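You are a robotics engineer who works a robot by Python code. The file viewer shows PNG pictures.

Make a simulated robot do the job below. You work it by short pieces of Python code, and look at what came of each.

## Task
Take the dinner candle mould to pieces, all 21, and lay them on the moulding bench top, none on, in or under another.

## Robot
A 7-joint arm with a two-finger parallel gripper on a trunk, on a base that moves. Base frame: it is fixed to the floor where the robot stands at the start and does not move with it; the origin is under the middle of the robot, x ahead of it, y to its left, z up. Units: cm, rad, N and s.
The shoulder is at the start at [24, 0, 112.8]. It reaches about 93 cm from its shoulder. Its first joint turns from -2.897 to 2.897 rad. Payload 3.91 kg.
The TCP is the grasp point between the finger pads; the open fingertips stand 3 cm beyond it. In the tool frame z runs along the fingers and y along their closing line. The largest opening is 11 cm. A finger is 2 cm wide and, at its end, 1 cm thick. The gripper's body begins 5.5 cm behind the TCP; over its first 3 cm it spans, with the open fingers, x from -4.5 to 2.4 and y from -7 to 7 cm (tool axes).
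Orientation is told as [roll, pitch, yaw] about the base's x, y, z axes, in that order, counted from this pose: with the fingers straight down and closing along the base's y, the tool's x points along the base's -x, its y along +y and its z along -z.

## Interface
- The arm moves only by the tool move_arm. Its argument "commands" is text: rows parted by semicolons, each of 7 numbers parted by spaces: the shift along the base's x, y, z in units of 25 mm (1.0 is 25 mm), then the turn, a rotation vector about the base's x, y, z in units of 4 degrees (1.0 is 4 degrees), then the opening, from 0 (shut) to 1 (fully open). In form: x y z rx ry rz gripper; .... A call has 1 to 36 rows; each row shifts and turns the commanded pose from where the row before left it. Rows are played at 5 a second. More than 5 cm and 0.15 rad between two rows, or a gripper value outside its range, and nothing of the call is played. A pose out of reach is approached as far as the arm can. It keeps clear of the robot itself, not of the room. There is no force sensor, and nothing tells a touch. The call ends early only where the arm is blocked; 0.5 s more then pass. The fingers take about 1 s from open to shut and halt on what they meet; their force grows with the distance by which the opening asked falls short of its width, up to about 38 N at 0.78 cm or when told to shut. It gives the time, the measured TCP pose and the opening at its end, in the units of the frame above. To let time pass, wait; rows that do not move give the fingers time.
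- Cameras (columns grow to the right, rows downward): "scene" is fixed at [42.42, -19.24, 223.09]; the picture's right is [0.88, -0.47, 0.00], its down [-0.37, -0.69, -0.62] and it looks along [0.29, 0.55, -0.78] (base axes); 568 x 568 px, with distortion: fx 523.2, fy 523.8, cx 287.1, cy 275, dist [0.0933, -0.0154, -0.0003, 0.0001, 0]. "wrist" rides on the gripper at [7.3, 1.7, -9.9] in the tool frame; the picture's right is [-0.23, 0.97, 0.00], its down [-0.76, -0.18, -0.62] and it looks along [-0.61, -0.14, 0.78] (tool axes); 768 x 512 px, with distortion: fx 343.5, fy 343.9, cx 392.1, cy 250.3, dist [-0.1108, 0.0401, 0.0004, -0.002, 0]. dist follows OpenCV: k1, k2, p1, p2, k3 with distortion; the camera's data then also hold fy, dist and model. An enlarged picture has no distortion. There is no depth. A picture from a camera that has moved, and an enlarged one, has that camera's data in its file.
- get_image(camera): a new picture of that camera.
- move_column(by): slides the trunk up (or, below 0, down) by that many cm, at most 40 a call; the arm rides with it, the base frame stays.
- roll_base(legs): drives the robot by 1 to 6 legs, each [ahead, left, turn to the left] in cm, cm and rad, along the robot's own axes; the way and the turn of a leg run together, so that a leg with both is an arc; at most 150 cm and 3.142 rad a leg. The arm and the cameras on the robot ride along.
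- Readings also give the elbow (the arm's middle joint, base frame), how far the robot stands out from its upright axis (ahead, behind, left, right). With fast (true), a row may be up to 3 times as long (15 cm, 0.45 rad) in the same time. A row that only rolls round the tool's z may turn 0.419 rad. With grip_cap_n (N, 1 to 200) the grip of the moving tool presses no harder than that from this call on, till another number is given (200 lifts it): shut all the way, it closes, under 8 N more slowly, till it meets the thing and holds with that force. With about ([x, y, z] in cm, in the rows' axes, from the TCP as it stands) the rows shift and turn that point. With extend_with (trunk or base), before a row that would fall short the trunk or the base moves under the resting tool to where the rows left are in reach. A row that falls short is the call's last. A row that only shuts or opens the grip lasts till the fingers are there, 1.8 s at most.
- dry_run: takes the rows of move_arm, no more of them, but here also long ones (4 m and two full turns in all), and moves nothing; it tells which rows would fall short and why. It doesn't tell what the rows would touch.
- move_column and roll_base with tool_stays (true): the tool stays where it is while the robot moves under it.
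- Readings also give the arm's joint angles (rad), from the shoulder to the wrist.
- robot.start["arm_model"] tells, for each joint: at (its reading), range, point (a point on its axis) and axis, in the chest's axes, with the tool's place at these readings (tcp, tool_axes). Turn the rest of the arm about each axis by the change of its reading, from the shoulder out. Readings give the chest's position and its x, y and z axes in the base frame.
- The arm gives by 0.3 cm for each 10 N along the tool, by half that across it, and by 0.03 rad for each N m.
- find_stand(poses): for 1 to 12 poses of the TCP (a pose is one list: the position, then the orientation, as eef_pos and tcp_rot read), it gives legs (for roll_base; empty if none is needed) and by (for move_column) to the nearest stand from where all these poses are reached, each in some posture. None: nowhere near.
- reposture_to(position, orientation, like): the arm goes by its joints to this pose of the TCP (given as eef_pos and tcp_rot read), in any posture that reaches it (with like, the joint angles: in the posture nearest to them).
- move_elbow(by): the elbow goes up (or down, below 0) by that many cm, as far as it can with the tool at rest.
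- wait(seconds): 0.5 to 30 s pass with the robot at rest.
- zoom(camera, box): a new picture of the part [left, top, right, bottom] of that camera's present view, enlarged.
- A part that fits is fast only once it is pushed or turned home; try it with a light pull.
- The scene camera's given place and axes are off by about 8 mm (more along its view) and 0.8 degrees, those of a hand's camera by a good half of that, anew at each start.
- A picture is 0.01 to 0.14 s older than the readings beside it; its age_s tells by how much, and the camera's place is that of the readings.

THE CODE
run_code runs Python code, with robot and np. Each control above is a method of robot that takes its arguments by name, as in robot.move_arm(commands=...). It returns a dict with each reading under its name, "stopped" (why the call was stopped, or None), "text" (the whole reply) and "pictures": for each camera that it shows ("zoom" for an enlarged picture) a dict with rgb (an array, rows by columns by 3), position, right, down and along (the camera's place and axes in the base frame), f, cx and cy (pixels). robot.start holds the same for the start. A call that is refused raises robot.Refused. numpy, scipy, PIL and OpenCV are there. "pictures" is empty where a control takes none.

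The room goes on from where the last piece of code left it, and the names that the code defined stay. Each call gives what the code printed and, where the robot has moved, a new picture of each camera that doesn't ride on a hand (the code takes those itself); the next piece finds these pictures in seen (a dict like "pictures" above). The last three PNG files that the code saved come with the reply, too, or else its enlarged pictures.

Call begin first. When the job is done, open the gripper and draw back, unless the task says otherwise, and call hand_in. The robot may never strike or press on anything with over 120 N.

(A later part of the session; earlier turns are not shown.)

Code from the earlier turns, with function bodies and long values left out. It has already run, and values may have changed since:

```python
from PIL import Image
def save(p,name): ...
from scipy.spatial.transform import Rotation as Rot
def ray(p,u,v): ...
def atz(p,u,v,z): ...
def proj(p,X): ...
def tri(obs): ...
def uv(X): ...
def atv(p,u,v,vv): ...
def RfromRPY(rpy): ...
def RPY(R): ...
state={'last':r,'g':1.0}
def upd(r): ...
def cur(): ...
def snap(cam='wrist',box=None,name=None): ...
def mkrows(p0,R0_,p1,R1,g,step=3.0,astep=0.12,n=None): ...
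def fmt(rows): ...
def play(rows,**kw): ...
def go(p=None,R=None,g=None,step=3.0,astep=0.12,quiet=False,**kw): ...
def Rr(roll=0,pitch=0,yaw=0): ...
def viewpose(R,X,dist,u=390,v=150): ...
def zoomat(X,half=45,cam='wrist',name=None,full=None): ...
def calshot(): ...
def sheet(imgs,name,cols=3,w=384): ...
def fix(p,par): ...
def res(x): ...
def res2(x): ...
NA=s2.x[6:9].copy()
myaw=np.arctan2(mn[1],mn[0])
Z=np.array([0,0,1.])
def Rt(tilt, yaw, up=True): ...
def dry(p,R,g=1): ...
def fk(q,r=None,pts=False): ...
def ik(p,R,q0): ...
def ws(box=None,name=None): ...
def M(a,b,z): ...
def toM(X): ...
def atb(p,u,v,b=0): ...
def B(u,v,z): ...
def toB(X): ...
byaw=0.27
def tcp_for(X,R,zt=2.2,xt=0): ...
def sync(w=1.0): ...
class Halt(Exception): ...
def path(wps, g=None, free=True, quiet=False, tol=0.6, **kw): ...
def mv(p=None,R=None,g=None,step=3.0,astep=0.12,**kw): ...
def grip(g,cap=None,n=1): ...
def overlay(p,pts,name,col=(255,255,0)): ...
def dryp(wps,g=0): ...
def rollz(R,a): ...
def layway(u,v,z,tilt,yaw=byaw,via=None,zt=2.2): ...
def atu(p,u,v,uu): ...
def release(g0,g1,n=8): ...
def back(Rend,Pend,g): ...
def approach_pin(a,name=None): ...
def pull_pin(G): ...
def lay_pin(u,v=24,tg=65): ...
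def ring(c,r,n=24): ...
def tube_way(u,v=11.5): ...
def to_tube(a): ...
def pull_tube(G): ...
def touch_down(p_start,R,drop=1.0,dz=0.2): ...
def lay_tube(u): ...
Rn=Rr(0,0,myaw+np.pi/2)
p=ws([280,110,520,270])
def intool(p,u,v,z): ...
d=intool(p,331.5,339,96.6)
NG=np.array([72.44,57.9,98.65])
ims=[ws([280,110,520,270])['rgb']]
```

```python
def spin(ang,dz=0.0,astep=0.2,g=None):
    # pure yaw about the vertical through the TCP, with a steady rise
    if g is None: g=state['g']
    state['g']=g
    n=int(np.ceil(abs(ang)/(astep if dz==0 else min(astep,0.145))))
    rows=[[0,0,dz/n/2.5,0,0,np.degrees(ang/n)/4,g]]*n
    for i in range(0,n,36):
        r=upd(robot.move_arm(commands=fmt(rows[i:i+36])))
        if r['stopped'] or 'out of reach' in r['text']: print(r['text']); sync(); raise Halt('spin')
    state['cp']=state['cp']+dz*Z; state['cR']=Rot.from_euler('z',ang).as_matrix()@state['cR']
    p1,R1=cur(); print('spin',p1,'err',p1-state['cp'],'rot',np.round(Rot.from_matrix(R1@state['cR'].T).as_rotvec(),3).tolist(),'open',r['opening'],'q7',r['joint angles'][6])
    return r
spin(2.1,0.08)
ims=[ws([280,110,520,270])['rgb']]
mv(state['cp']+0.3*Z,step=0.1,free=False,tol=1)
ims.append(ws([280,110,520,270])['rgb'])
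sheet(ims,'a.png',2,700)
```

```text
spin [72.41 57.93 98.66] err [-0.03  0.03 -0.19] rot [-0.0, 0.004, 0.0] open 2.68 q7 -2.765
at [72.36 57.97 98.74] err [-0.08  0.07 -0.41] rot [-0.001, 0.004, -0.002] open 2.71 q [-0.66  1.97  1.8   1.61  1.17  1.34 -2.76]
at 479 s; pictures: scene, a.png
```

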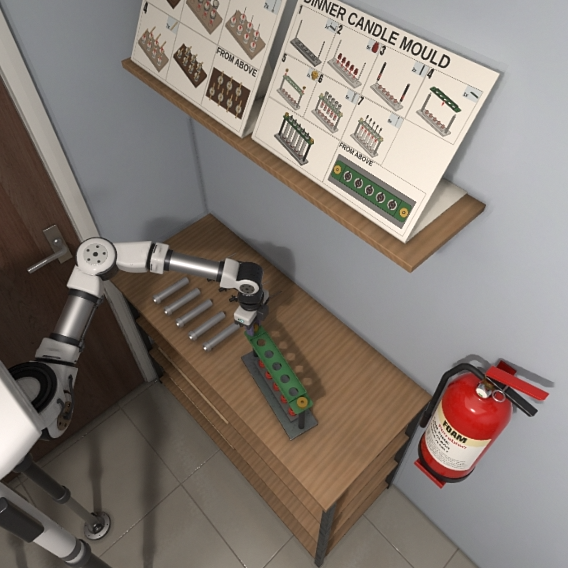

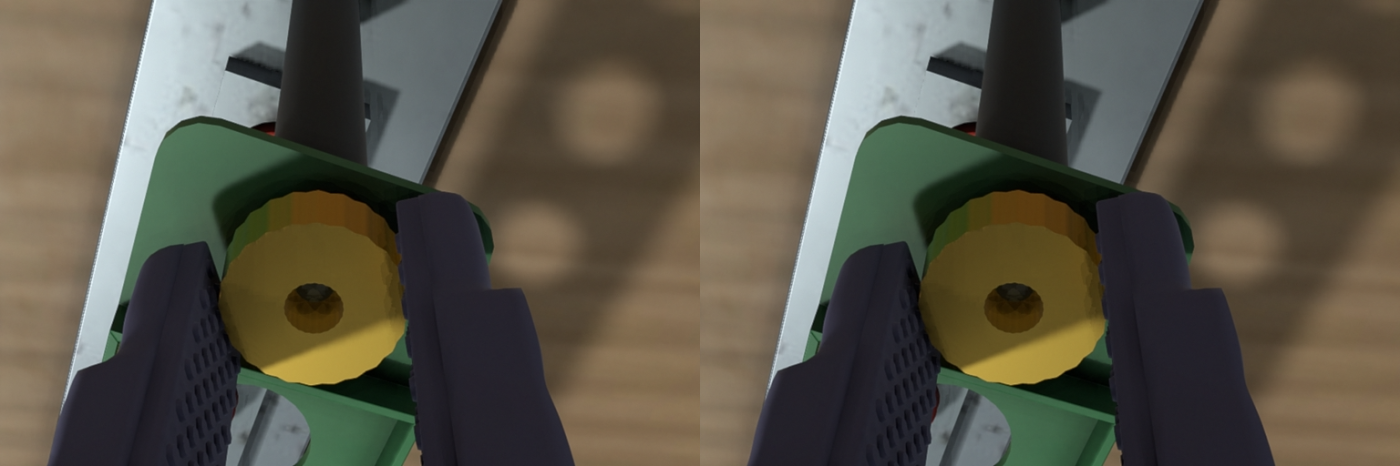

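```python
def stroke(zg,ang=5.5,rise=0.12):
    xy=state['cp'].copy(); xy[2]=cur()[0][2]
    mv(xy,step=0.2,free=False,quiet=True)
    grip(0.37)
    xy[2]=zg+0.3; mv(xy,free=False,quiet=True)
    q7=state['last']['joint angles'][6]
    spin(-(2.75-q7),astep=0.38)
    xy[2]=zg; mv(xy,step=0.3,free=False,quiet=True)
    grip(0,cap=20); z0=cur()[0][2]
    a=ws([320,150,470,250])['rgb']
    mv(xy+0.1*Z,free=False,quiet=True)
    spin(ang,rise)
    z1=cur()[0][2]
    mv(state['cp']+0.3*Z,step=0.1,free=False,tol=1,quiet=True)
    z2=cur()[0][2]; print('z',z0,z1,z2,'cmd',state['cp'][2])
    return [a,ws([320,150,470,250])['rgb']],state['cp'][2]-z2
ims,lag=stroke(98.75)
if lag>0.22:
    i2,lag=stroke(98.87); ims+=i2
sheet(ims,'a.png',2,600)
```

```text
grip 4.03 [72.39, 57.96, 98.84] None
spin [72.42 57.94 99.05] err [-0.02  0.04  0.  ] rot [0.001, 0.007, -0.001] open 4.03 q7 2.674
grip 2.65 [72.5, 57.99, 98.93] None
spin [72.54 58.   99.03] err [0.1  0.1  0.06] rot [0.002, 0.002, -0.004] open 2.65 q7 -2.758
z 98.93 99.03 99.03 cmd 99.27
grip 4.05 [72.35, 57.83, 98.97] None
spin [72.4  57.94 99.17] err [-0.04  0.04  0.  ] rot [0.0, 0.006, -0.005] open 4.05 q7 2.681
grip 2.72 [72.27, 57.97, 98.85] None
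spin [72.41 57.96 98.98] err [-0.03  0.06 -0.11] rot [-0.002, 0.002, -0.003] open 2.72 q7 -2.752
z 98.85 98.98 98.98 cmd 99.39
at 515 s; pictures: scene, a.png
```

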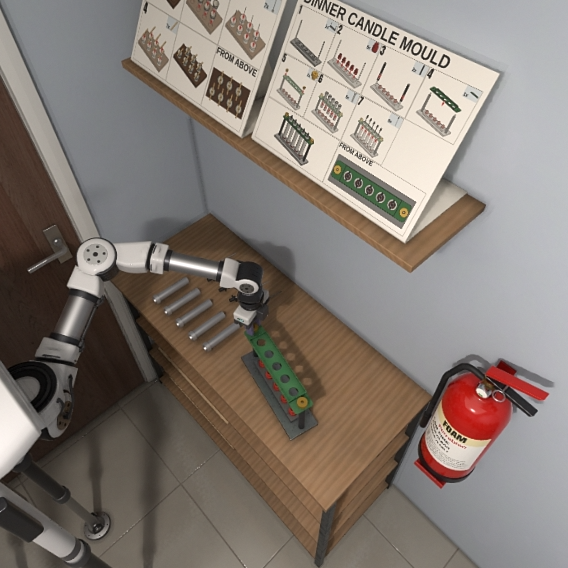

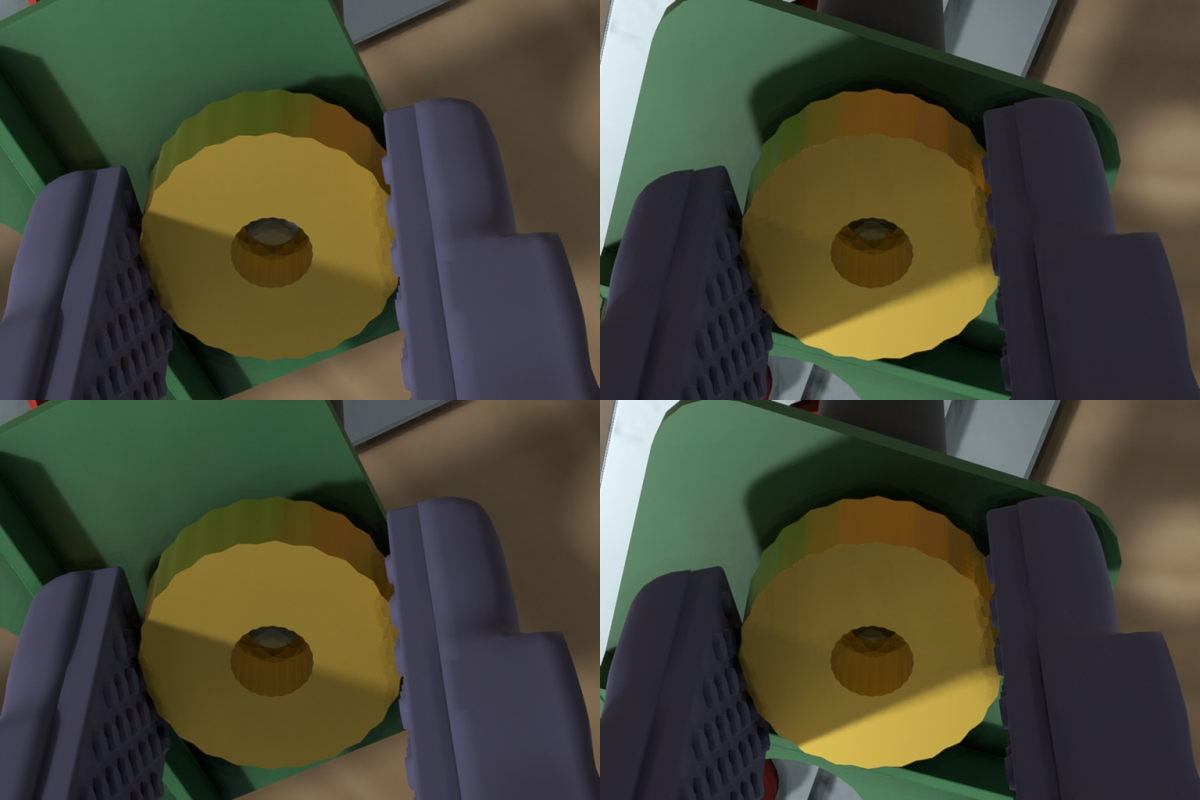

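```python
def strokes(zg,n):
    ims=[]
    for k in range(n):
        i2,lag=stroke(zg); ims+=i2[1:]; zg+=0.11
        if lag<0.2:
            z1=cur()[0][2]; mv(state['cp']+0.25*Z,step=0.1,free=False,tol=1)
            if cur()[0][2]-z1>0.12: print('FREE?'); return ims,zg,True
    return ims,zg,False
ims,zg,fr=strokes(98.98,3)
sheet(ims,'a.png',3,500)
```

```text
grip 4.0 [72.31, 57.94, 98.74] None
spin [72.35 57.92 99.26] err [-0.09  0.02 -0.02] rot [0.0, 0.0, -0.005] open 4.0 q7 2.683
grip 2.68 [72.37, 57.87, 98.86] None
spin [72.44 57.86 99.  ] err [ 0.   -0.04 -0.2 ] rot [-0.001, -0.001, -0.005] open 2.68 q7 -2.756
z 98.86 99.0 99.0 cmd 99.5
grip 4.09 [72.39, 57.82, 98.63] None
spin [72.42 57.83 99.08] err [-0.02 -0.07 -0.31] rot [0.0, 0.002, -0.008] open 4.09 q7 2.693
grip 2.74 [72.45, 58.02, 98.75] None
spin [72.36 57.95 98.85] err [-0.08  0.05 -0.46] rot [0.003, 0.004, -0.002] open 2.72 q7 -2.754
z 98.75 98.85 99.15 cmd 99.61
grip 4.03 [72.54, 58.0, 98.73] None
spin [72.44 57.92 99.12] err [ 0.    0.02 -0.38] rot [-0.001, 0.002, -0.008] open 4.03 q7 2.693
grip 2.66 [72.42, 57.91, 98.81] None
spin [72.41 57.96 98.93] err [-0.03  0.06 -0.49] rot [0.003, 0.002, -0.008] open 2.66 q7 -2.756
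z 98.81 98.93 99.11 cmd 99.72
at 567 s; pictures: scene, a.png
```

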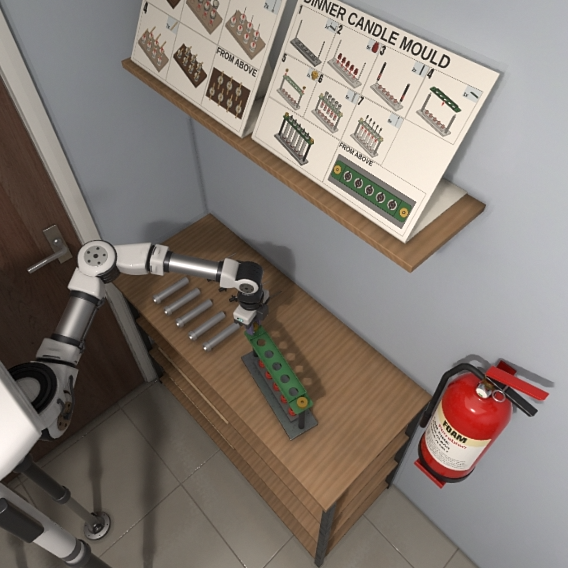

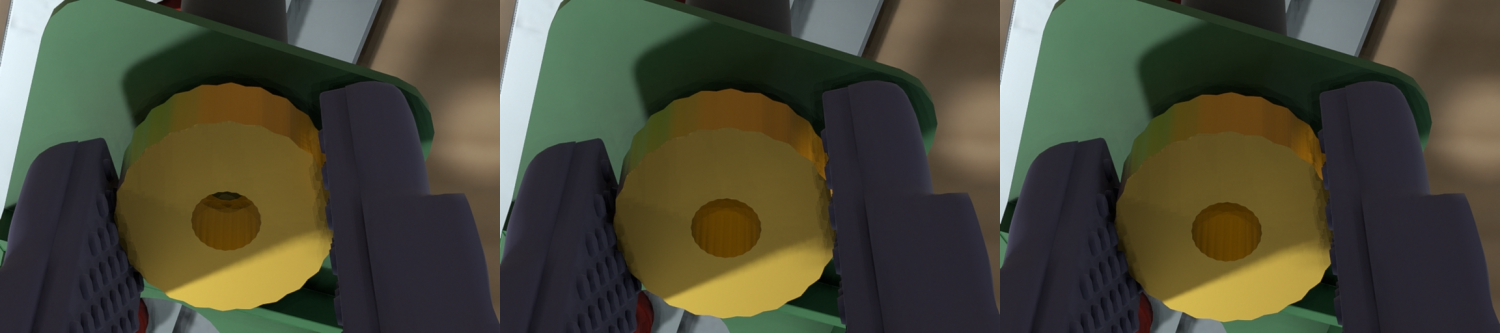

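```python
sync()
ims=[ws([280,110,520,270])['rgb']]
z=cur()[0][2]
mv(state['cp']+0.35*Z,step=0.1,free=False); ims.append(ws([280,110,520,270])['rgb'])
if cur()[0][2]-z>0.2:
    mv(state['cp']+0.6*Z,step=0.15,free=False); ims.append(ws([280,110,520,270])['rgb'])
    ims.append(snap('scene',[215,300,345,430])['rgb'][:380])
sheet(ims,'a.png',2,600)
```

```text
at [72.42 57.95 99.4 ] err [-0.03  0.04 -0.06] rot [0.0, 0.0, 0.0] open 2.66 q [-0.67  1.92  1.73  1.61  1.23  1.42 -2.75]
at [ 72.34  57.96 100.28] err [-0.11  0.05  0.22] rot [0.0, 0.0, 0.0] open 2.66 q [-0.67  1.93  1.72  1.6   1.22  1.42 -2.75]
at 569 s; pictures: scene, a.png
```

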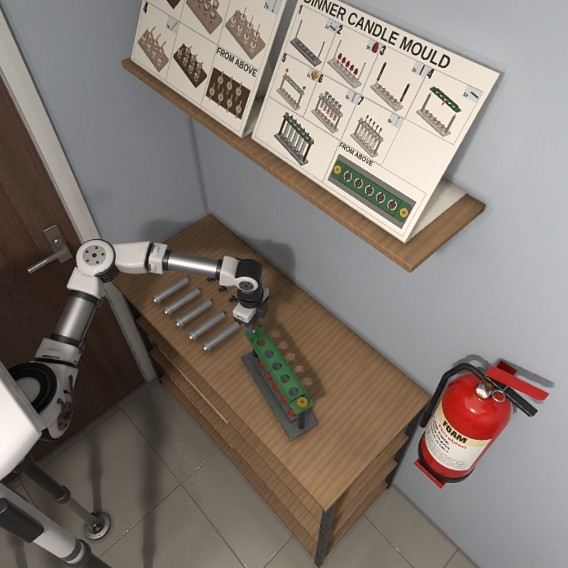

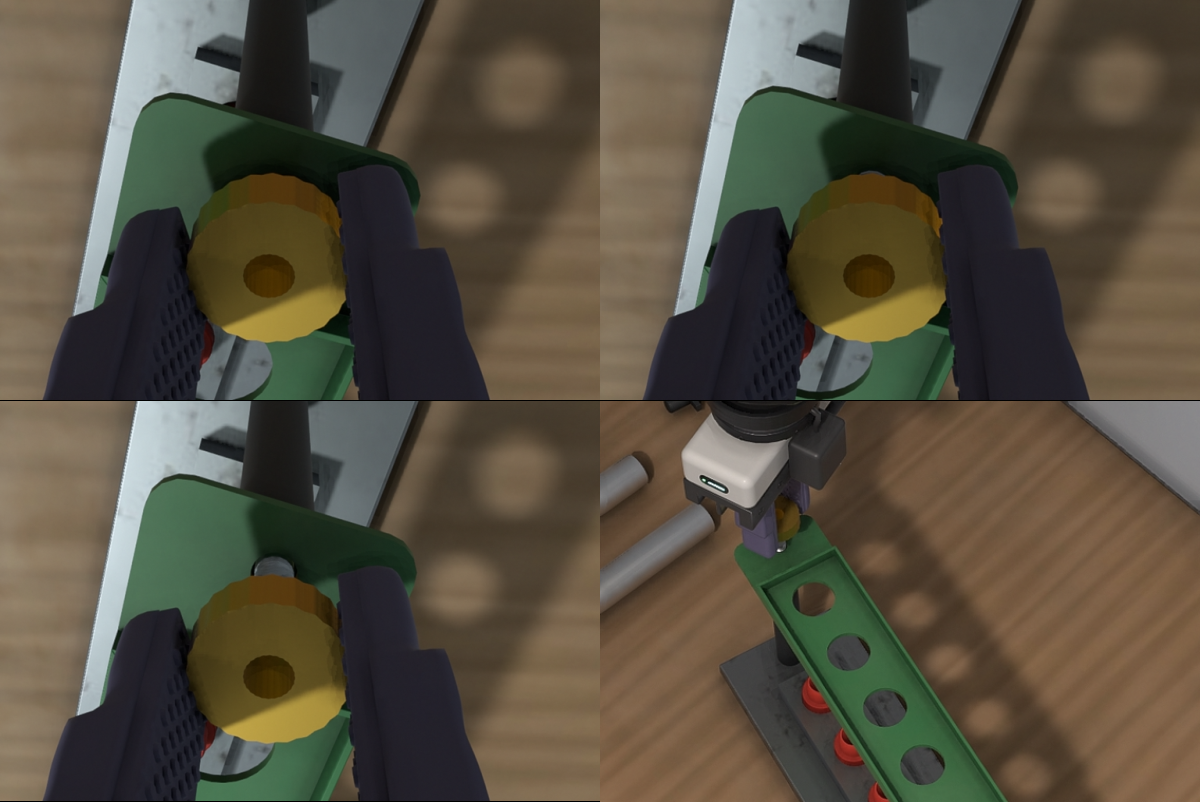

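```python
sync()
mv(state['cp']+5*Z,step=0.8)
Rv2=Rr(0,0,byaw+np.pi/2)
a=Rot.from_matrix(state['cR']@Rv2.T).as_rotvec()[2]%(2*np.pi); print(a)
spin(-a,astep=0.3)
def put_small(u,v,ztcp,R,gopen,g0):
    w=[(B(u,v,max(state['cp'][2],100)),R),(B(u,v,ztcp+2),R,2)]
    if not dryp(w+[(B(u,v,ztcp),R)]): raise Halt('reach')
    path(w,tol=1.0)
    touch_down(B(u,v,ztcp+0.5),R,1.2)
    release(g0,gopen,4)
    mv(state['cp']+7*Z,step=1.2,quiet=True,tol=1)
    return ws()['rgb']
im=put_small(91,14.5,83.65,Rv2,0.38,0.27); Image.fromarray(im).save('a.png'); print(toB(state['last']['elbow']))
```

```text
at [ 72.37  57.9  105.01] err [ 0.03 -0.06 -0.27] rot [0.0, 0.0, 0.0] open 2.66 q [-0.68  1.99  1.66  1.56  1.15  1.49 -2.72]
3.4413919105106605
spin [ 72.38  57.9  104.96] err [ 0.03 -0.05 -0.25] rot [0.004, -0.003, 0.002] open 2.66 q7 0.644
7 every row is in reach
at [ 58.33 101.4   85.53] err [ 0.03 -0.07 -0.12] rot [-0.002, -0.004, -0.003] open 2.66 q [-1.19  1.48  1.62  1.08  1.62  1.48  1.67]
touch: cmd 83.35 zs [np.float64(84.08), np.float64(83.95), np.float64(83.72), np.float64(83.62), np.float64(83.62)]
released 4.15 584.7
[ 84.39 -20.91 112.01]
at 586 s; pictures: scene, a.png
```

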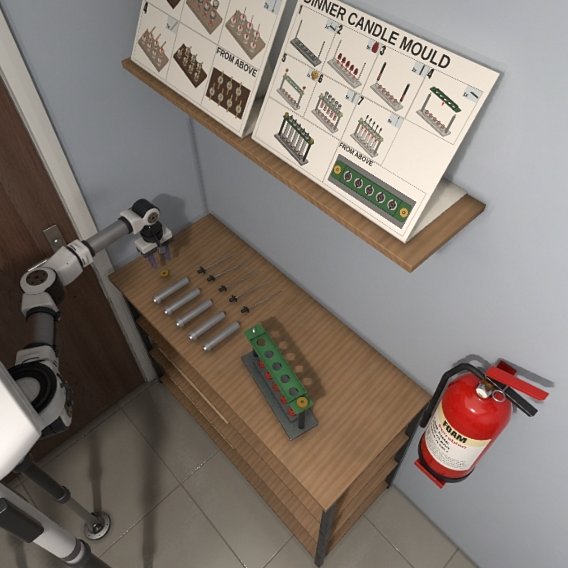

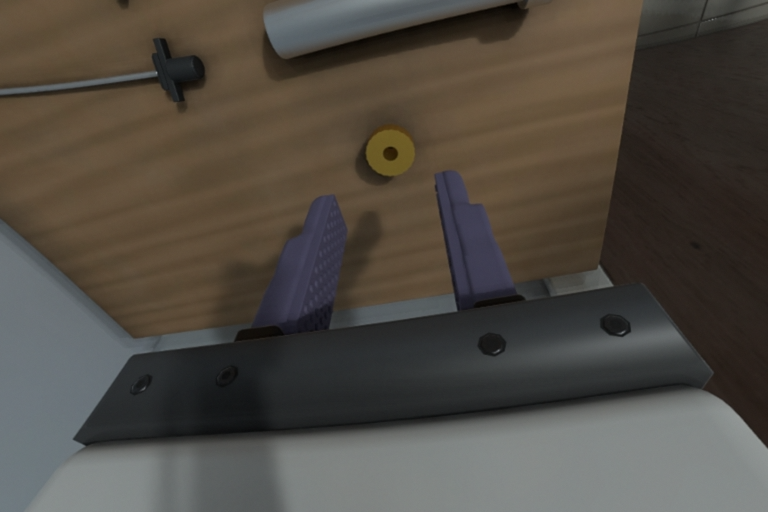

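```python
path([(B(88,12,105),Rv2),(M(-13.25,0,105),Rn,3.5),(M(-13.25,0,102),Rn,2)],g=0.45,tol=1.0)
sync(0.7)
mv(M(-13.25,0,98.75),step=0.7)
p=ws([280,110,520,270]); overlay(p,ring(M(-13.25,0,96.6),1.4),'a.png')
```

```text
at [ 73.6   31.56 101.87] err [ 0.02  0.11 -0.13] rot [0.001, 0.0, 0.009] open 4.94 q [-0.13  1.79  1.57  1.42  1.36  1.61  0.49]
at [73.5  31.35 98.8 ] err [-0.08 -0.1   0.05] rot [0.0, 0.0, 0.002] open 4.94 q [-0.13  1.75  1.6   1.45  1.39  1.56  0.47]
at 593 s; pictures: scene, a.png
```

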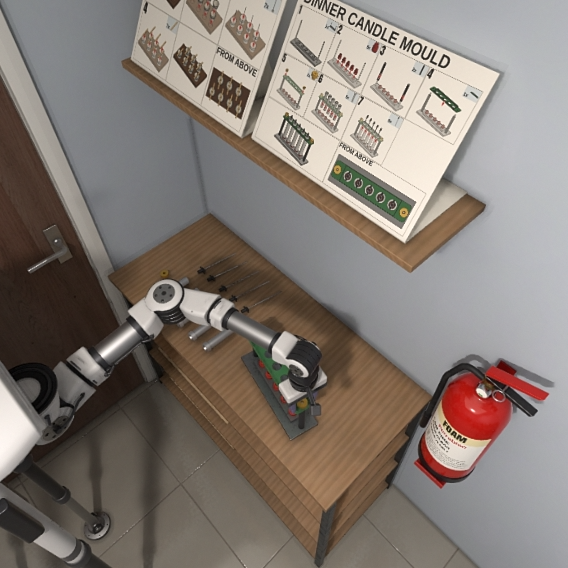

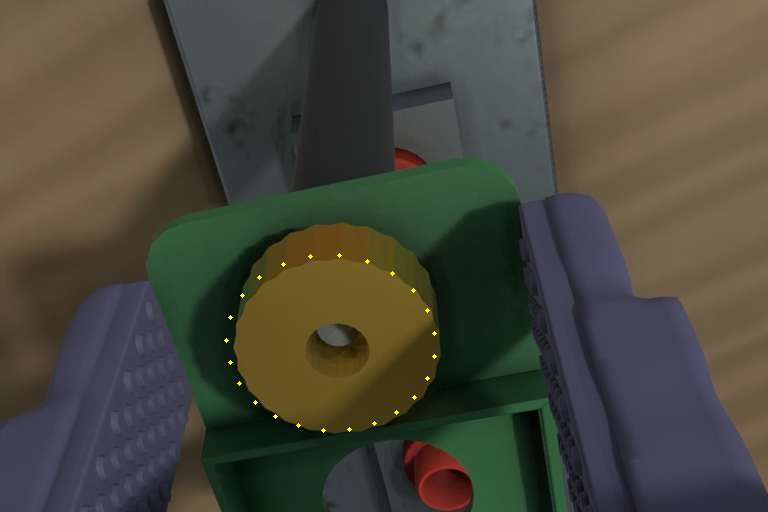

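```python
d=intool(p,338,350,96.6); X=atz(p,338,350,96.6); print(d,X,NA)
NX=(X+NA)/2
def stroke2(NX,zg,ang=5.45):
    grip(0.37); 
    p0=cur()[0]; state['cp']=state['cp']+np.array([0,0,0.7*(p0[2]-state['cp'][2])])
    P=np.array([NX[0],NX[1],zg])
    mv(P+0.3*Z,quiet=True)
    spin(-(2.75-state['last']['joint angles'][6]),astep=0.38); sync(0.4)
    mv(P,step=0.3,quiet=True)
    grip(0,cap=20); z0=cur()[0][2]
    mv(P+0.1*Z,free=False,quiet=True)
    spin(ang,0.12)
    z1=cur()[0][2]
    mv(state['cp']+0.3*Z,step=0.1,free=False,tol=1,quiet=True)
    z2=cur()[0][2]; print('z',z0,z1,z2,'cmd',round(state['cp'][2],2))
    im=ws([320,150,470,250])['rgb']
    if z2-z1>0.12:
        mv(state['cp']+0.3*Z,step=0.1,free=False,tol=1); z3=cur()[0][2]
        if z3-z1>0.35: return im,True
        mv(state['cp']-0.3*Z,step=0.2,free=False,tol=1,quiet=True)
    mv(state['cp']-0.35*Z,step=0.2,free=False,tol=1,quiet=True)
    return im,False
ims=[];zg=98.7
for k in range(3):
    im,fr=stroke2(NX,zg); ims.append(im); zg+=0.1
    if fr: break
print(fr); sheet(ims,'a.png',3,500)
```

```text
[-0.15 -0.    2.2 ] [73.49 31.5  96.6 ] [73.58 31.51 96.57]
grip 4.05 [73.5, 31.35, 98.81] None
spin [73.46 31.32 98.91] err [-0.06 -0.21 -0.08] rot [0.003, -0.0, -0.009] open 4.05 q7 2.747
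grip 2.69 [73.6, 31.52, 98.69] None
spin [73.64 31.62 98.92] err [0.1  0.12 0.  ] rot [-0.002, -0.005, 0.003] open 2.65 q7 -2.656
z 98.69 98.92 98.93 cmd 99.22
grip 4.05 [73.45, 31.48, 98.82] None
spin [73.54 31.53 98.98] err [ 0.01  0.03 -0.09] rot [-0.011, 0.003, -0.003] open 4.05 q7 2.709
grip 2.71 [73.6, 31.53, 98.8] None
spin [73.79 31.55 98.91] err [ 0.25  0.05 -0.11] rot [0.008, -0.008, 0.002] open 2.67 q7 -2.693
z 98.8 98.91 98.91 cmd 99.32
grip 4.06 [73.48, 31.38, 98.84] None
spin [73.52 31.39 99.08] err [-0.02 -0.08 -0.09] rot [0.003, -0.004, -0.005] open 4.06 q7 2.704
grip 2.73 [73.57, 31.6, 98.87] None
spin [73.58 31.56 99.1 ] err [ 0.04  0.06 -0.02] rot [0.004, -0.007, 0.002] open 2.69 q7 -2.698
z 98.87 99.1 99.1 cmd 99.42
False
at 642 s; pictures: scene, a.png
```

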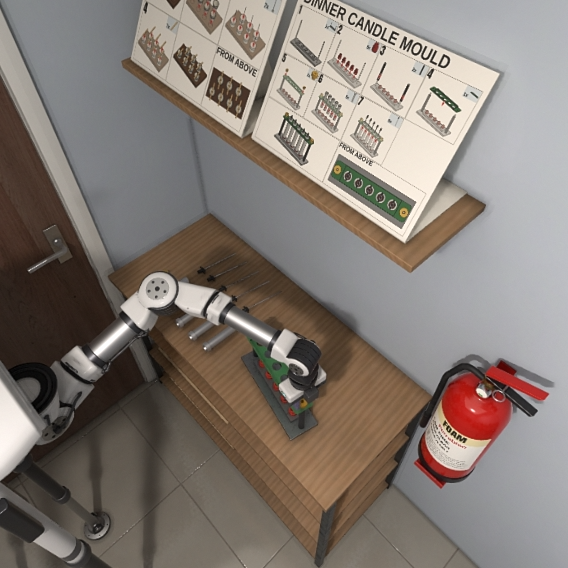

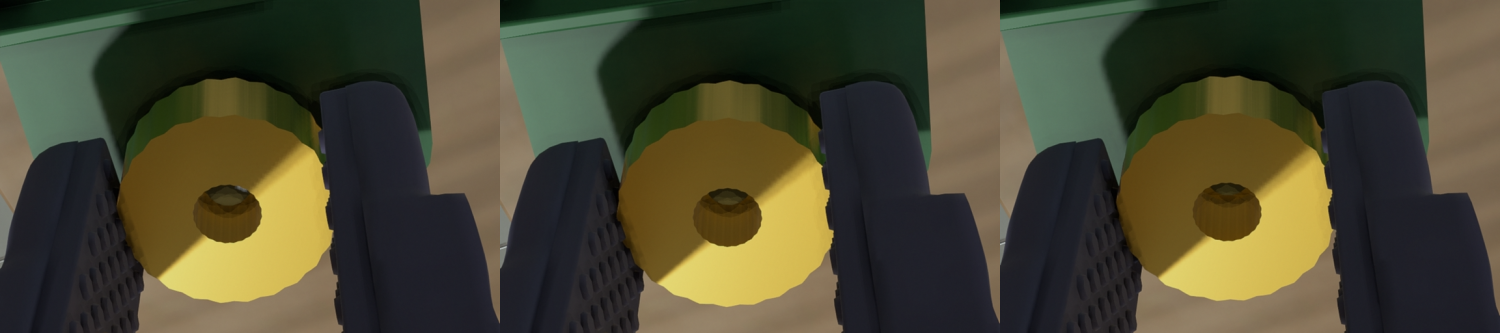

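```python
NX=np.array([73.6,31.54,96.6]); ims=[]
for k in range(3):
    im,fr=stroke2(NX,zg); ims.append(im); zg+=0.1
    if fr: break
print(fr); sheet(ims,'a.png',3,500)
ws([280,110,520,270],'b.png');
```

```text
grip 4.1 [73.49, 31.48, 99.01] None
spin [73.52 31.71 99.41] err [-0.07  0.14  0.09] rot [-0.002, -0.0, -0.003] open 4.1 q7 2.704
grip 2.7 [73.72, 31.47, 98.69] None
spin [73.69 31.52 98.94] err [ 0.09 -0.02 -0.28] rot [0.004, 0.002, 0.007] open 2.67 q7 -2.709
z 98.69 98.94 98.94 cmd 99.52
grip 4.09 [73.71, 31.51, 98.95] None
spin [73.59 31.47 99.25] err [-0.04 -0.07 -0.16] rot [-0.002, -0.0, -0.003] open 4.09 q7 2.707
grip 2.68 [73.57, 31.57, 99.06] None
spin [73.57 31.61 99.21] err [-0.03  0.07 -0.11] rot [0.006, 0.002, 0.006] open 2.68 q7 -2.709
z 99.06 99.21 99.43 cmd 99.62
at [73.59 31.58 99.76] err [-0.01  0.04 -0.16] rot [0.006, 0.002, 0.008] open 2.68 q [-0.12  1.88  1.74  1.44  1.24  1.46 -2.71]
True
at 676 s; pictures: scene, a.png, b.png
```

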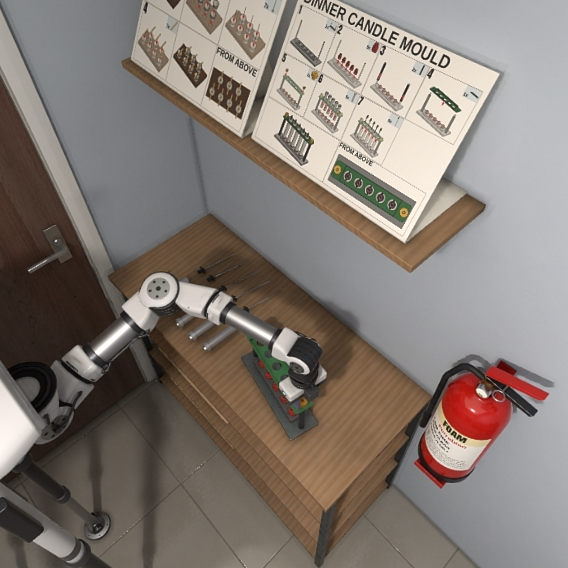

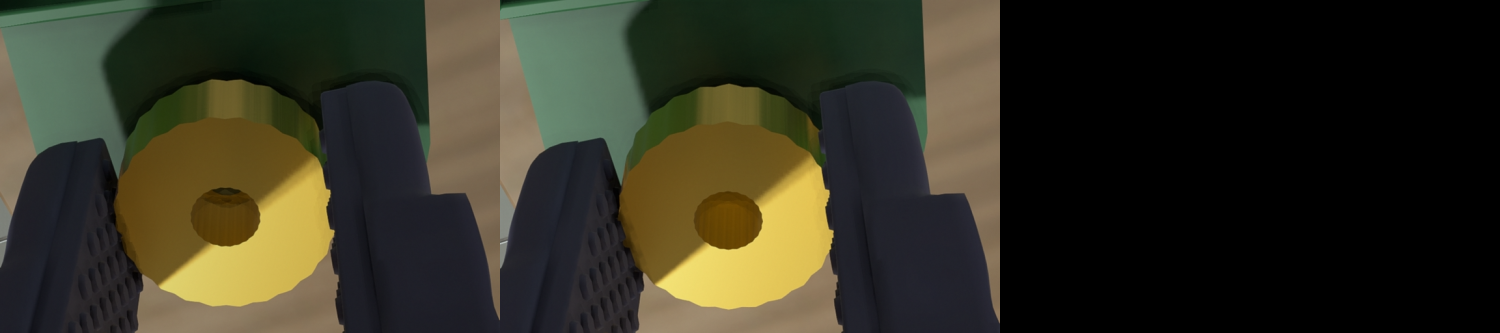

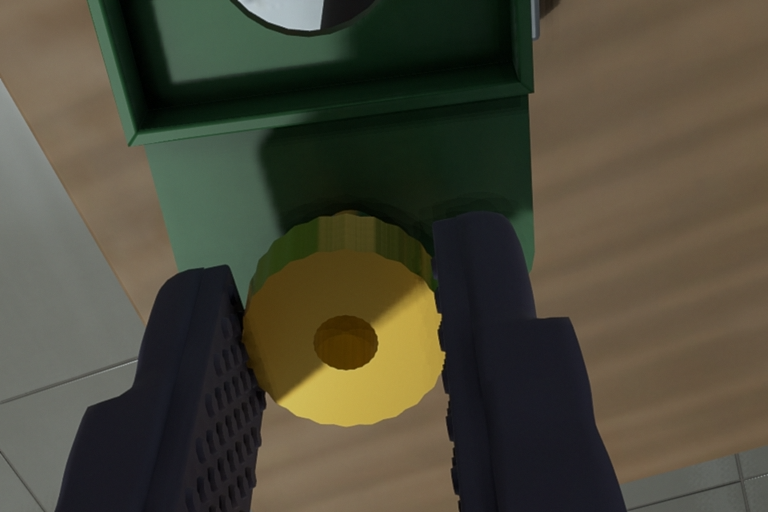

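```python
sync(0.7)
mv(state['cp']+1.5*Z,step=0.25,free=False)
mv(state['cp']+4.5*Z,step=1.0)
a=Rot.from_matrix(state['cR']@Rv2.T).as_rotvec()[2]%(2*np.pi); print(a)
spin(-a,astep=0.3)
mv(B(60,8,105),Rv2)
im=put_small(91,7,83.8,Rv2,0.38,0.27); Image.fromarray(im).save('a.png'); print(toB(state['last']['elbow']))
snap('scene',[215,300,345,430],'c.png');
```

```text
at [ 73.6   31.34 101.28] err [ 0.01 -0.23 -0.03] rot [-0.003, 0.002, -0.002] open 2.68 q [-0.12  1.89  1.72  1.43  1.22  1.48 -2.7 ]
at [ 73.67  31.53 105.87] err [ 0.08 -0.04  0.06] rot [-0.003, 0.002, -0.002] open 2.68 q [-0.12  1.95  1.68  1.38  1.18  1.54 -2.67]
3.001229098948417
spin [ 73.66  31.54 105.87] err [ 0.05 -0.02  0.05] rot [0.004, 0.002, -0.005] open 2.68 q7 0.281
at [ 60.33  69.87 104.91] err [ 0.03  0.01 -0.09] rot [0.004, 0.001, -0.002] open 2.68 q [-1.13  1.74  1.36  1.89  1.34  1.72  0.78]
6 every row is in reach
at [51.17 99.48 85.71] err [ 0.1   0.01 -0.09] rot [0.004, 0.001, -0.002] open 2.68 q [-1.42  1.5   1.65  1.41  1.63  1.48  1.58]
touch: cmd 83.7 zs [np.float64(84.27), np.float64(84.12), np.float64(83.99), np.float64(83.99)]
released 4.18 693.8
[ 87.58 -29.23 111.96]
at 695 s; pictures: scene, a.png, c.png
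```

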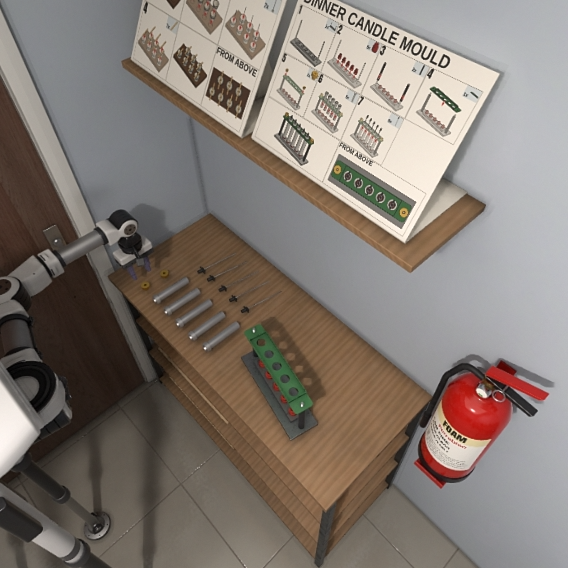

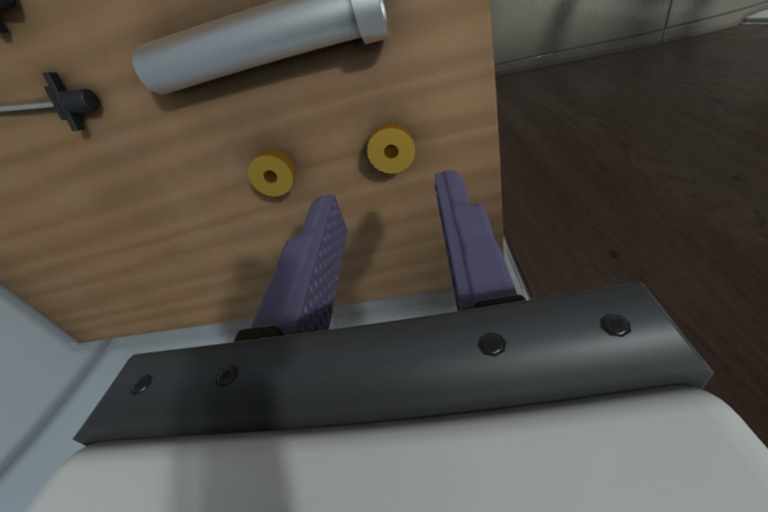

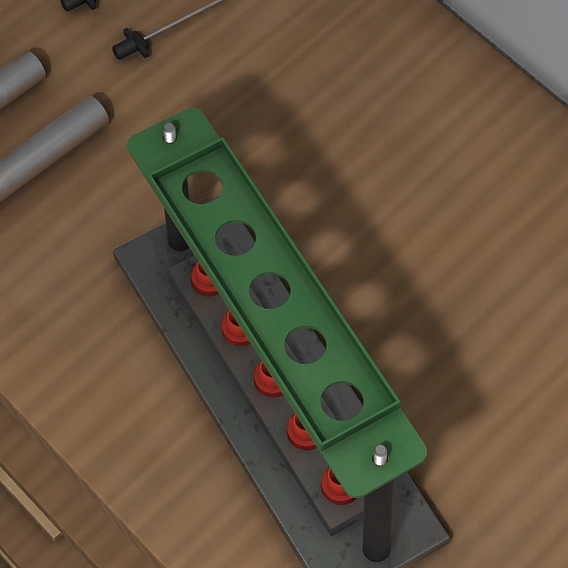

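```python
path([(B(85,7,106),Rv2),(B(44,7,106),Rn,3.5)],g=0.7,tol=1)
r=upd(robot.roll_base(legs=[[7,-13,0]])); print(r['text']); sync(); print(toB(r['robot x, y, heading']))
mv(M(0,0,103),Rn)
p=ws(); overlay(p,ring(M(0,0,94.45),1.3)+ring(M(-4.4,0,94.45),1.3)+[M(a,b,95.3) for a in np.arange(-11,11.1,2) for b in (-2.8,2.8)],'a.png')
for u,v in [(33,37),(33,35)]:
    dryp([(B(u,v,103),Rv2),(B(u,v,82.8),Rv2)])
```

```text
at [ 63.52  54.06 106.01] err [-0.09 -0.11  0.01] rot [0.005, -0.002, 0.004] open 7.64 q [-0.81  1.83  1.4   1.91  1.27  1.64  0.66]
clock: 701.5
eef_pos: [73.78, 43.52, 106.03]
tcp_rot: [-0.002, -0.003, 1.62]
opening: 7.64
joint angles: [-0.817, 1.831, 1.401, 1.915, 1.271, 1.637, 0.66]
elbow: [47.76, 68.23, 123.38]
trunk travel left (down, up): [-64.7, 3.5]
robot x, y, heading: [5.32, 33.18, 0.266]
stands out: [74.6, 34.0, 34.0, 34.0]
chest position: [18.87, 36.86, 113.12]
chest axes: [[0.9645, 0.264, -0.0002], [-0.264, 0.9645, 0.0004], [0.0003, -0.0003, 1.0]]
[ 39.32 -54.78   0.27]
at [ 72.8   44.64 103.04] err [-0.18 -0.05  0.04] rot [0.003, -0.002, 0.004] open 7.64 q [-0.86  1.79  1.45  1.97  1.32  1.6   0.66]
4 every row is in reach
4 every row is in reach
at 702 s; pictures: scene, a.png
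```

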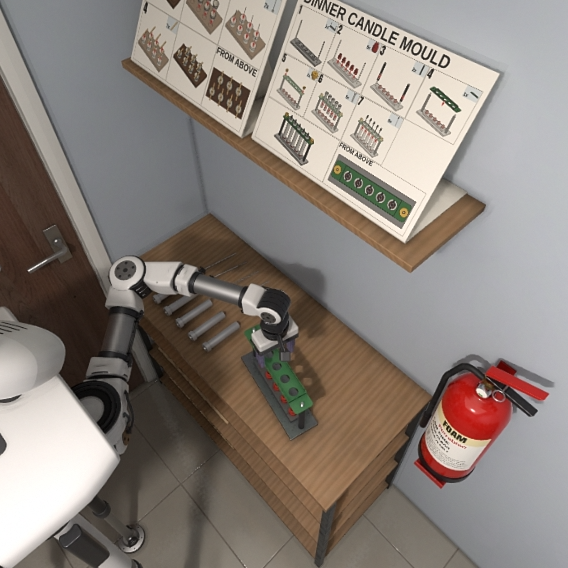

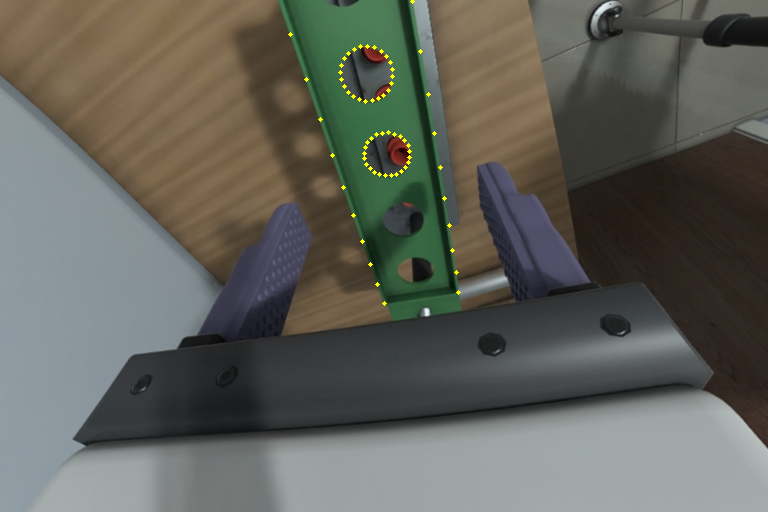

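```python
G=M(0,0,97.35)
mv(G,step=0.8)
grip(0,cap=25)
ims=[ws()['rgb']]
mv(G+0.6*Z,step=0.15,free=False); ims.append(ws()['rgb'])
mv(G+2.5*Z,step=0.25,free=False); ims.append(ws()['rgb'])
sheet(ims,'a.png',2,600)
snap('scene',[215,300,345,430],'c.png');
```

```text
at [73.02 44.53 97.28] err [ 0.04 -0.16 -0.07] rot [0.002, -0.001, 0.003] open 7.64 q [-0.85  1.73  1.55  1.99  1.42  1.52  0.65]
grip 5.58 [73.02, 44.51, 97.27] None
at [72.98 44.69 97.86] err [-0.    0.   -0.09] rot [0.002, -0.001, 0.002] open 5.58 q [-0.85  1.74  1.54  1.99  1.41  1.53  0.65]
at [72.99 44.63 99.95] err [ 0.01 -0.06  0.1 ] rot [0.002, -0.001, 0.002] open 5.58 q [-0.85  1.76  1.5   1.98  1.37  1.56  0.66]
at 710 s; pictures: scene, a.png, c.png
```

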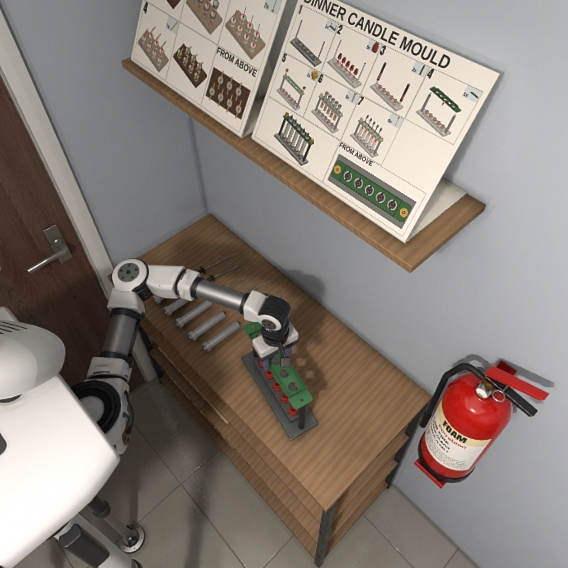

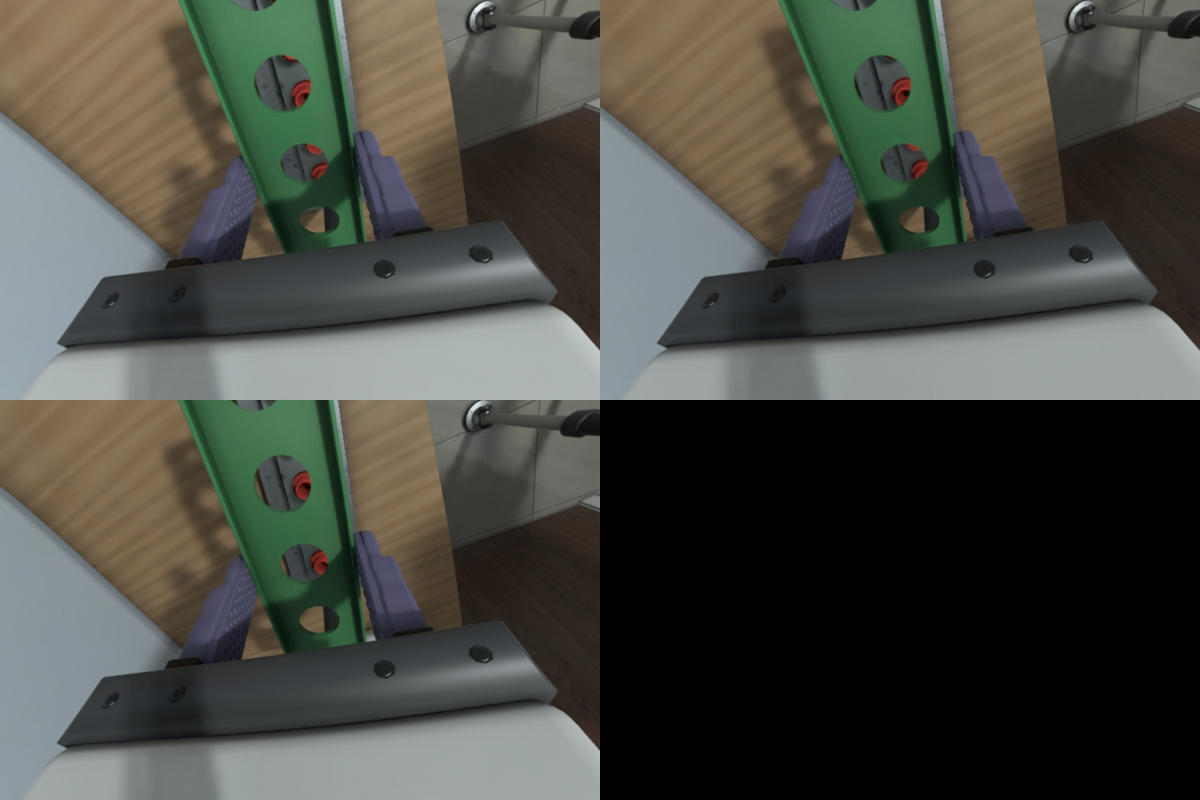

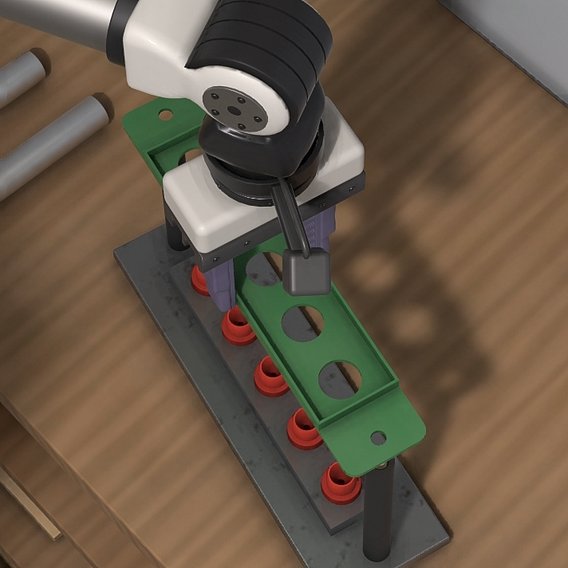

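```python
path([(G+5*Z,None,1.0),(B(33,35,102),Rv2,2),(B(33,35,89),Rv2,2)])
print([toB(x) for x in fk(state['last']['joint angles'],pts=True)[2][3:6]])
mv(B(33,35,84.5),step=1.2)
print([toB(x) for x in fk(state['last']['joint angles'],pts=True)[2][3:6]])
touch_down(B(33,35,83.5),Rv2,1.0)
release(0.53,0.66,4)
ws(name='a.png')
mv(B(33,35,92),step=1.2)
mv(B(33,31,104),step=2)
ws(name='b.png');
```

```text
at [93.4  51.33 89.08] err [-0.13  0.29  0.08] rot [-0.004, -0.003, -0.003] open 5.58 q [-0.43  1.57  1.7   1.03  1.5   1.46  0.96]
[array([ 50.83,   3.53, 112.79]), array([ 47.16,  14.97, 111.8 ]), array([ 33.25,  34.95, 109.23])]
at [93.54 51.12 84.21] err [ 0.01  0.08 -0.29] rot [-0.003, -0.002, -0.002] open 5.58 q [-0.41  1.51  1.73  1.    1.53  1.41  0.98]
[array([ 50.18,   3.63, 110.49]), array([ 46.67,  15.02, 108.74]), array([ 33.02,  34.95, 104.75])]
touch: cmd 82.7 zs [np.float64(83.43), np.float64(83.32), np.float64(83.25), np.float64(82.91), np.float64(82.91)]
released 7.25 720.7
at [93.55 50.91 91.93] err [ 0.02 -0.13 -0.07] rot [-0.001, -0.0, -0.004] open 7.24 q [-0.42  1.62  1.68  1.03  1.48  1.5   0.96]
at [ 89.61  50.03 104.12] err [-0.06  0.06  0.12] rot [-0.001, -0.0, -0.003] open 7.24 q [-0.52  1.79  1.57  1.22  1.37  1.65  0.87]
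at 725 s; pictures: scene, a.png, b.png
```

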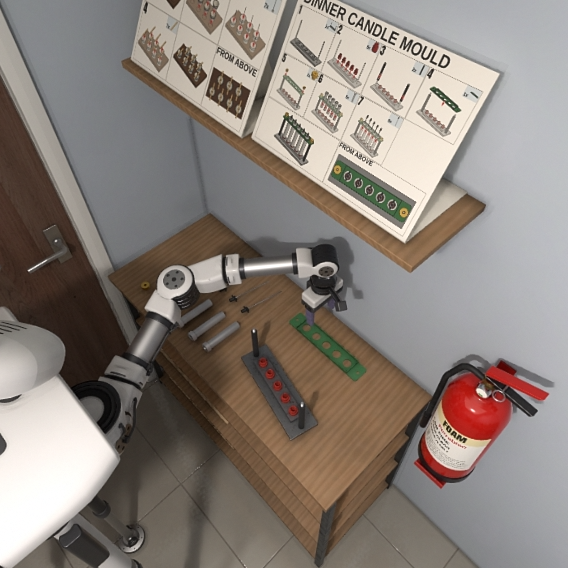

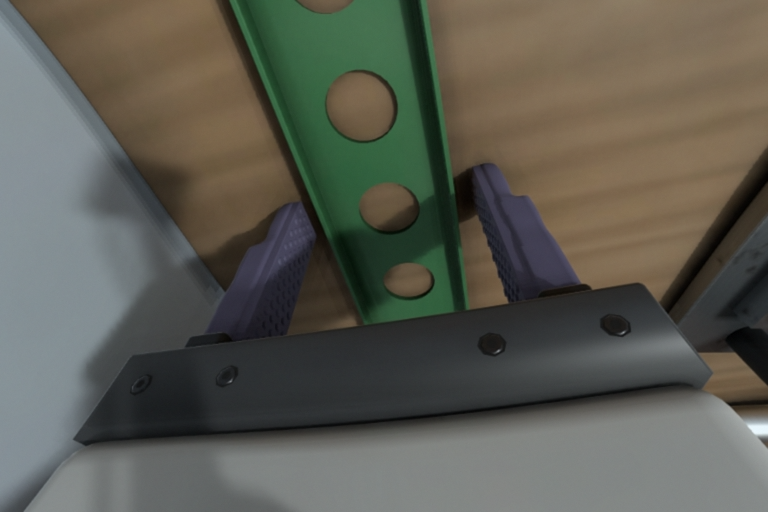

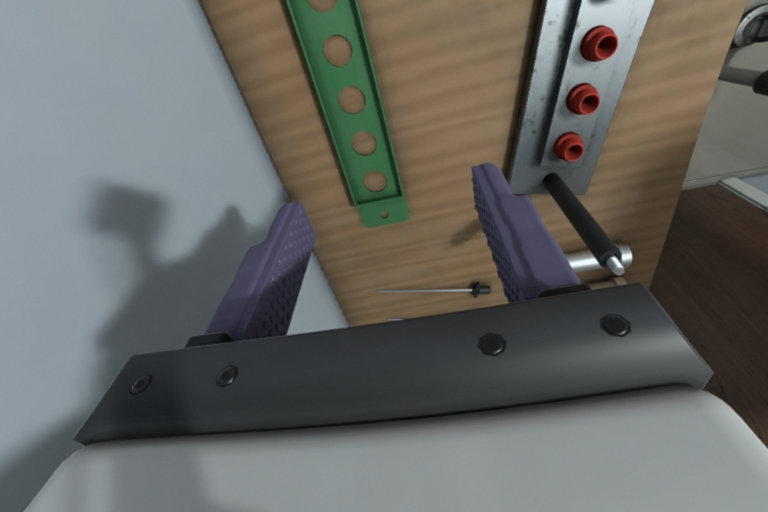

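```python
PB=M(13.2,0,0); PA=M(-13.2,0,0)
Rp3=Rt(np.radians(-20),byaw-np.pi/2)
def sp_way(P,h,ug,zgr=90):
    Rs=Rt(np.radians(70),h); Gs=tcp_for(P+zgr*Z,Rs,2.5)
    appr=[(P+106*Z,Rt(np.radians(20),h)),(Gs+13*Z,Rs),(Gs,Rs,1.5)]
    out=[(Gs+2*Z,Rs,0.4),(Gs+17.5*Z,Rs,1.0)]
    lay=[(B(ug,25,106),Rt(np.radians(10),byaw-1.3)),(tcp_for(B(ug,26.5,101),Rp3,2.5),Rp3),(tcp_for(B(ug,26.5,82),Rp3,2.5),Rp3,2)]
    return appr,out,lay
for P,ug in ((PB,36),(PA,17)):
  for h in (byaw-1.2,byaw-0.8,byaw-0.4):
    a,o,l=sp_way(P,h,ug); print(ug,round(h,2),end=' '); dryp(a+o+l)
```

```text
36 -0.93 17 every row is in reach
36 -0.53 18 every row is in reach
36 -0.13 20 every row is in reach
17 -0.93 18 every row is in reach
17 -0.53 18 would fall short: row 6, 11 (row 6: joint 4 at its end (1 is at the shoulder); short by 0.3 cm and 0.07 rad; another posture of the arm reaches the last pose; with extend_with the robot looks for a place from which the rows are in reach)
17 -0.13 20 would fall short: row 7, 8, 9, 10, 11, 12, 13 (row 7: joint 4 at its end (1 is at the shoulder); short by 1.0 cm and 0.244 rad; another posture of the arm reaches the last pose; with extend_with the robot looks for a place from which the rows are in reach)
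at 725 s; pictures: scene
```

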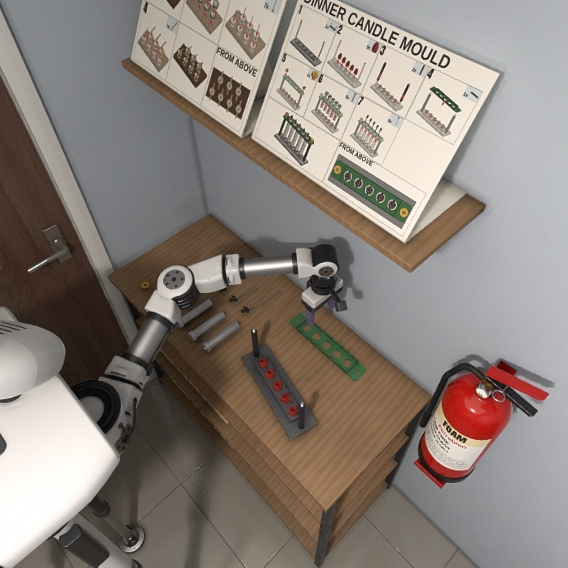

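```python
a,o,l=sp_way(PB,-0.7,36)
path(a[:2],g=0.42,tol=1)
print([toB(x) for x in fk(state['last']['joint angles'],pts=True)[2][3:6]])
sync(0.5)
path(a[2:])
print([toB(x) for x in fk(state['last']['joint angles'],pts=True)[2][3:6]])
p=ws([240,30,560,290]); overlay(p,ring(PB+94.1*Z,0.8)+ring(PB+81.1*Z,0.8),'a.png')
```

```text
at [ 70.64  59.35 103.8 ] err [ 0.05 -0.04 -0.06] rot [0.002, -0.002, 0.001] open 4.62 q [-1.59  1.05  1.31  2.08  1.23  1.01  0.67]
[array([ 70.97, -27.79,  96.08]), array([ 70.42, -16.42, 100.02]), array([ 63.04,   4.27, 110.82])]
at [70.64 59.39 90.93] err [0.05 0.   0.07] rot [0.002, -0.002, 0.001] open 4.62 q [-1.71  0.85  1.54  2.    1.33  1.    0.94]
[array([ 66.63, -30.81,  89.55]), array([ 67.26, -18.85,  90.78]), array([63.03,  4.21, 97.85])]
at 730 s; pictures: scene, a.png
```

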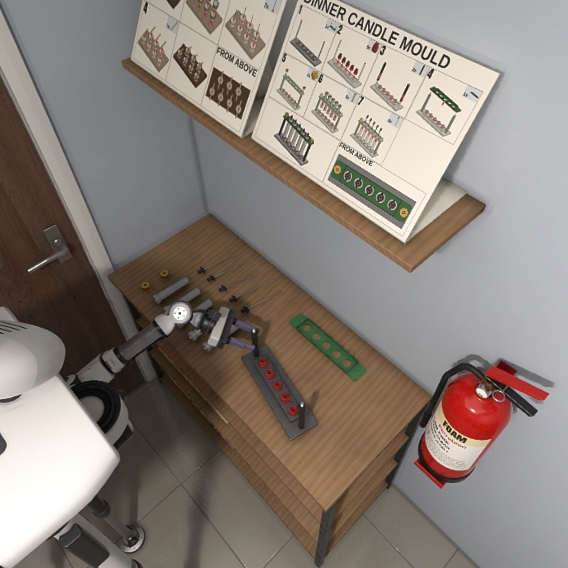

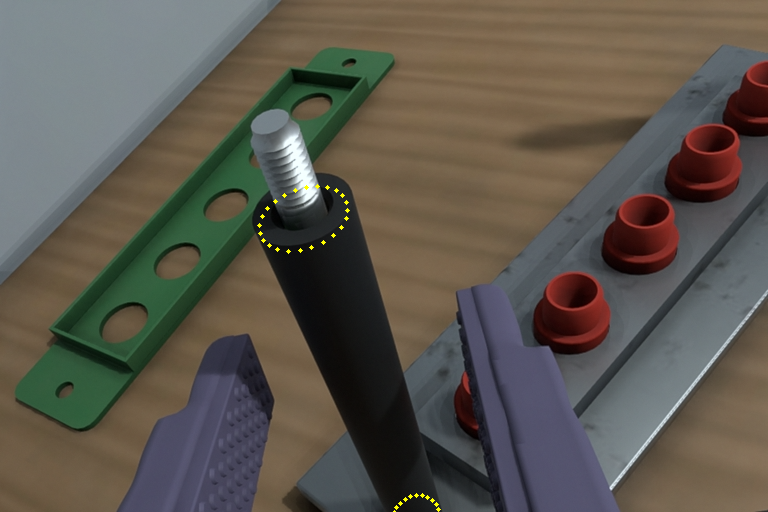

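```python
grip(0,cap=18)
Gs=state['cp'].copy()
mv(Gs+0.6*Z,step=0.15,free=False)
mv(Gs+3*Z,step=0.4,free=False)
ws([240,30,560,330],'a.png'); snap('scene',[215,300,345,430],'c.png');
```

```text
grip 1.72 [70.64, 59.39, 90.93] None
at [70.69 59.26 91.52] err [ 0.09 -0.13  0.05] rot [-0.004, 0.003, -0.001] open 1.72 q [-1.7   0.86  1.54  2.    1.32  1.    0.92]
at [70.62 59.33 93.95] err [ 0.02 -0.06  0.08] rot [-0.004, 0.003, -0.001] open 1.72 q [-1.68  0.9   1.49  2.02  1.31  1.    0.86]
at 736 s; pictures: scene, a.png, c.png
```

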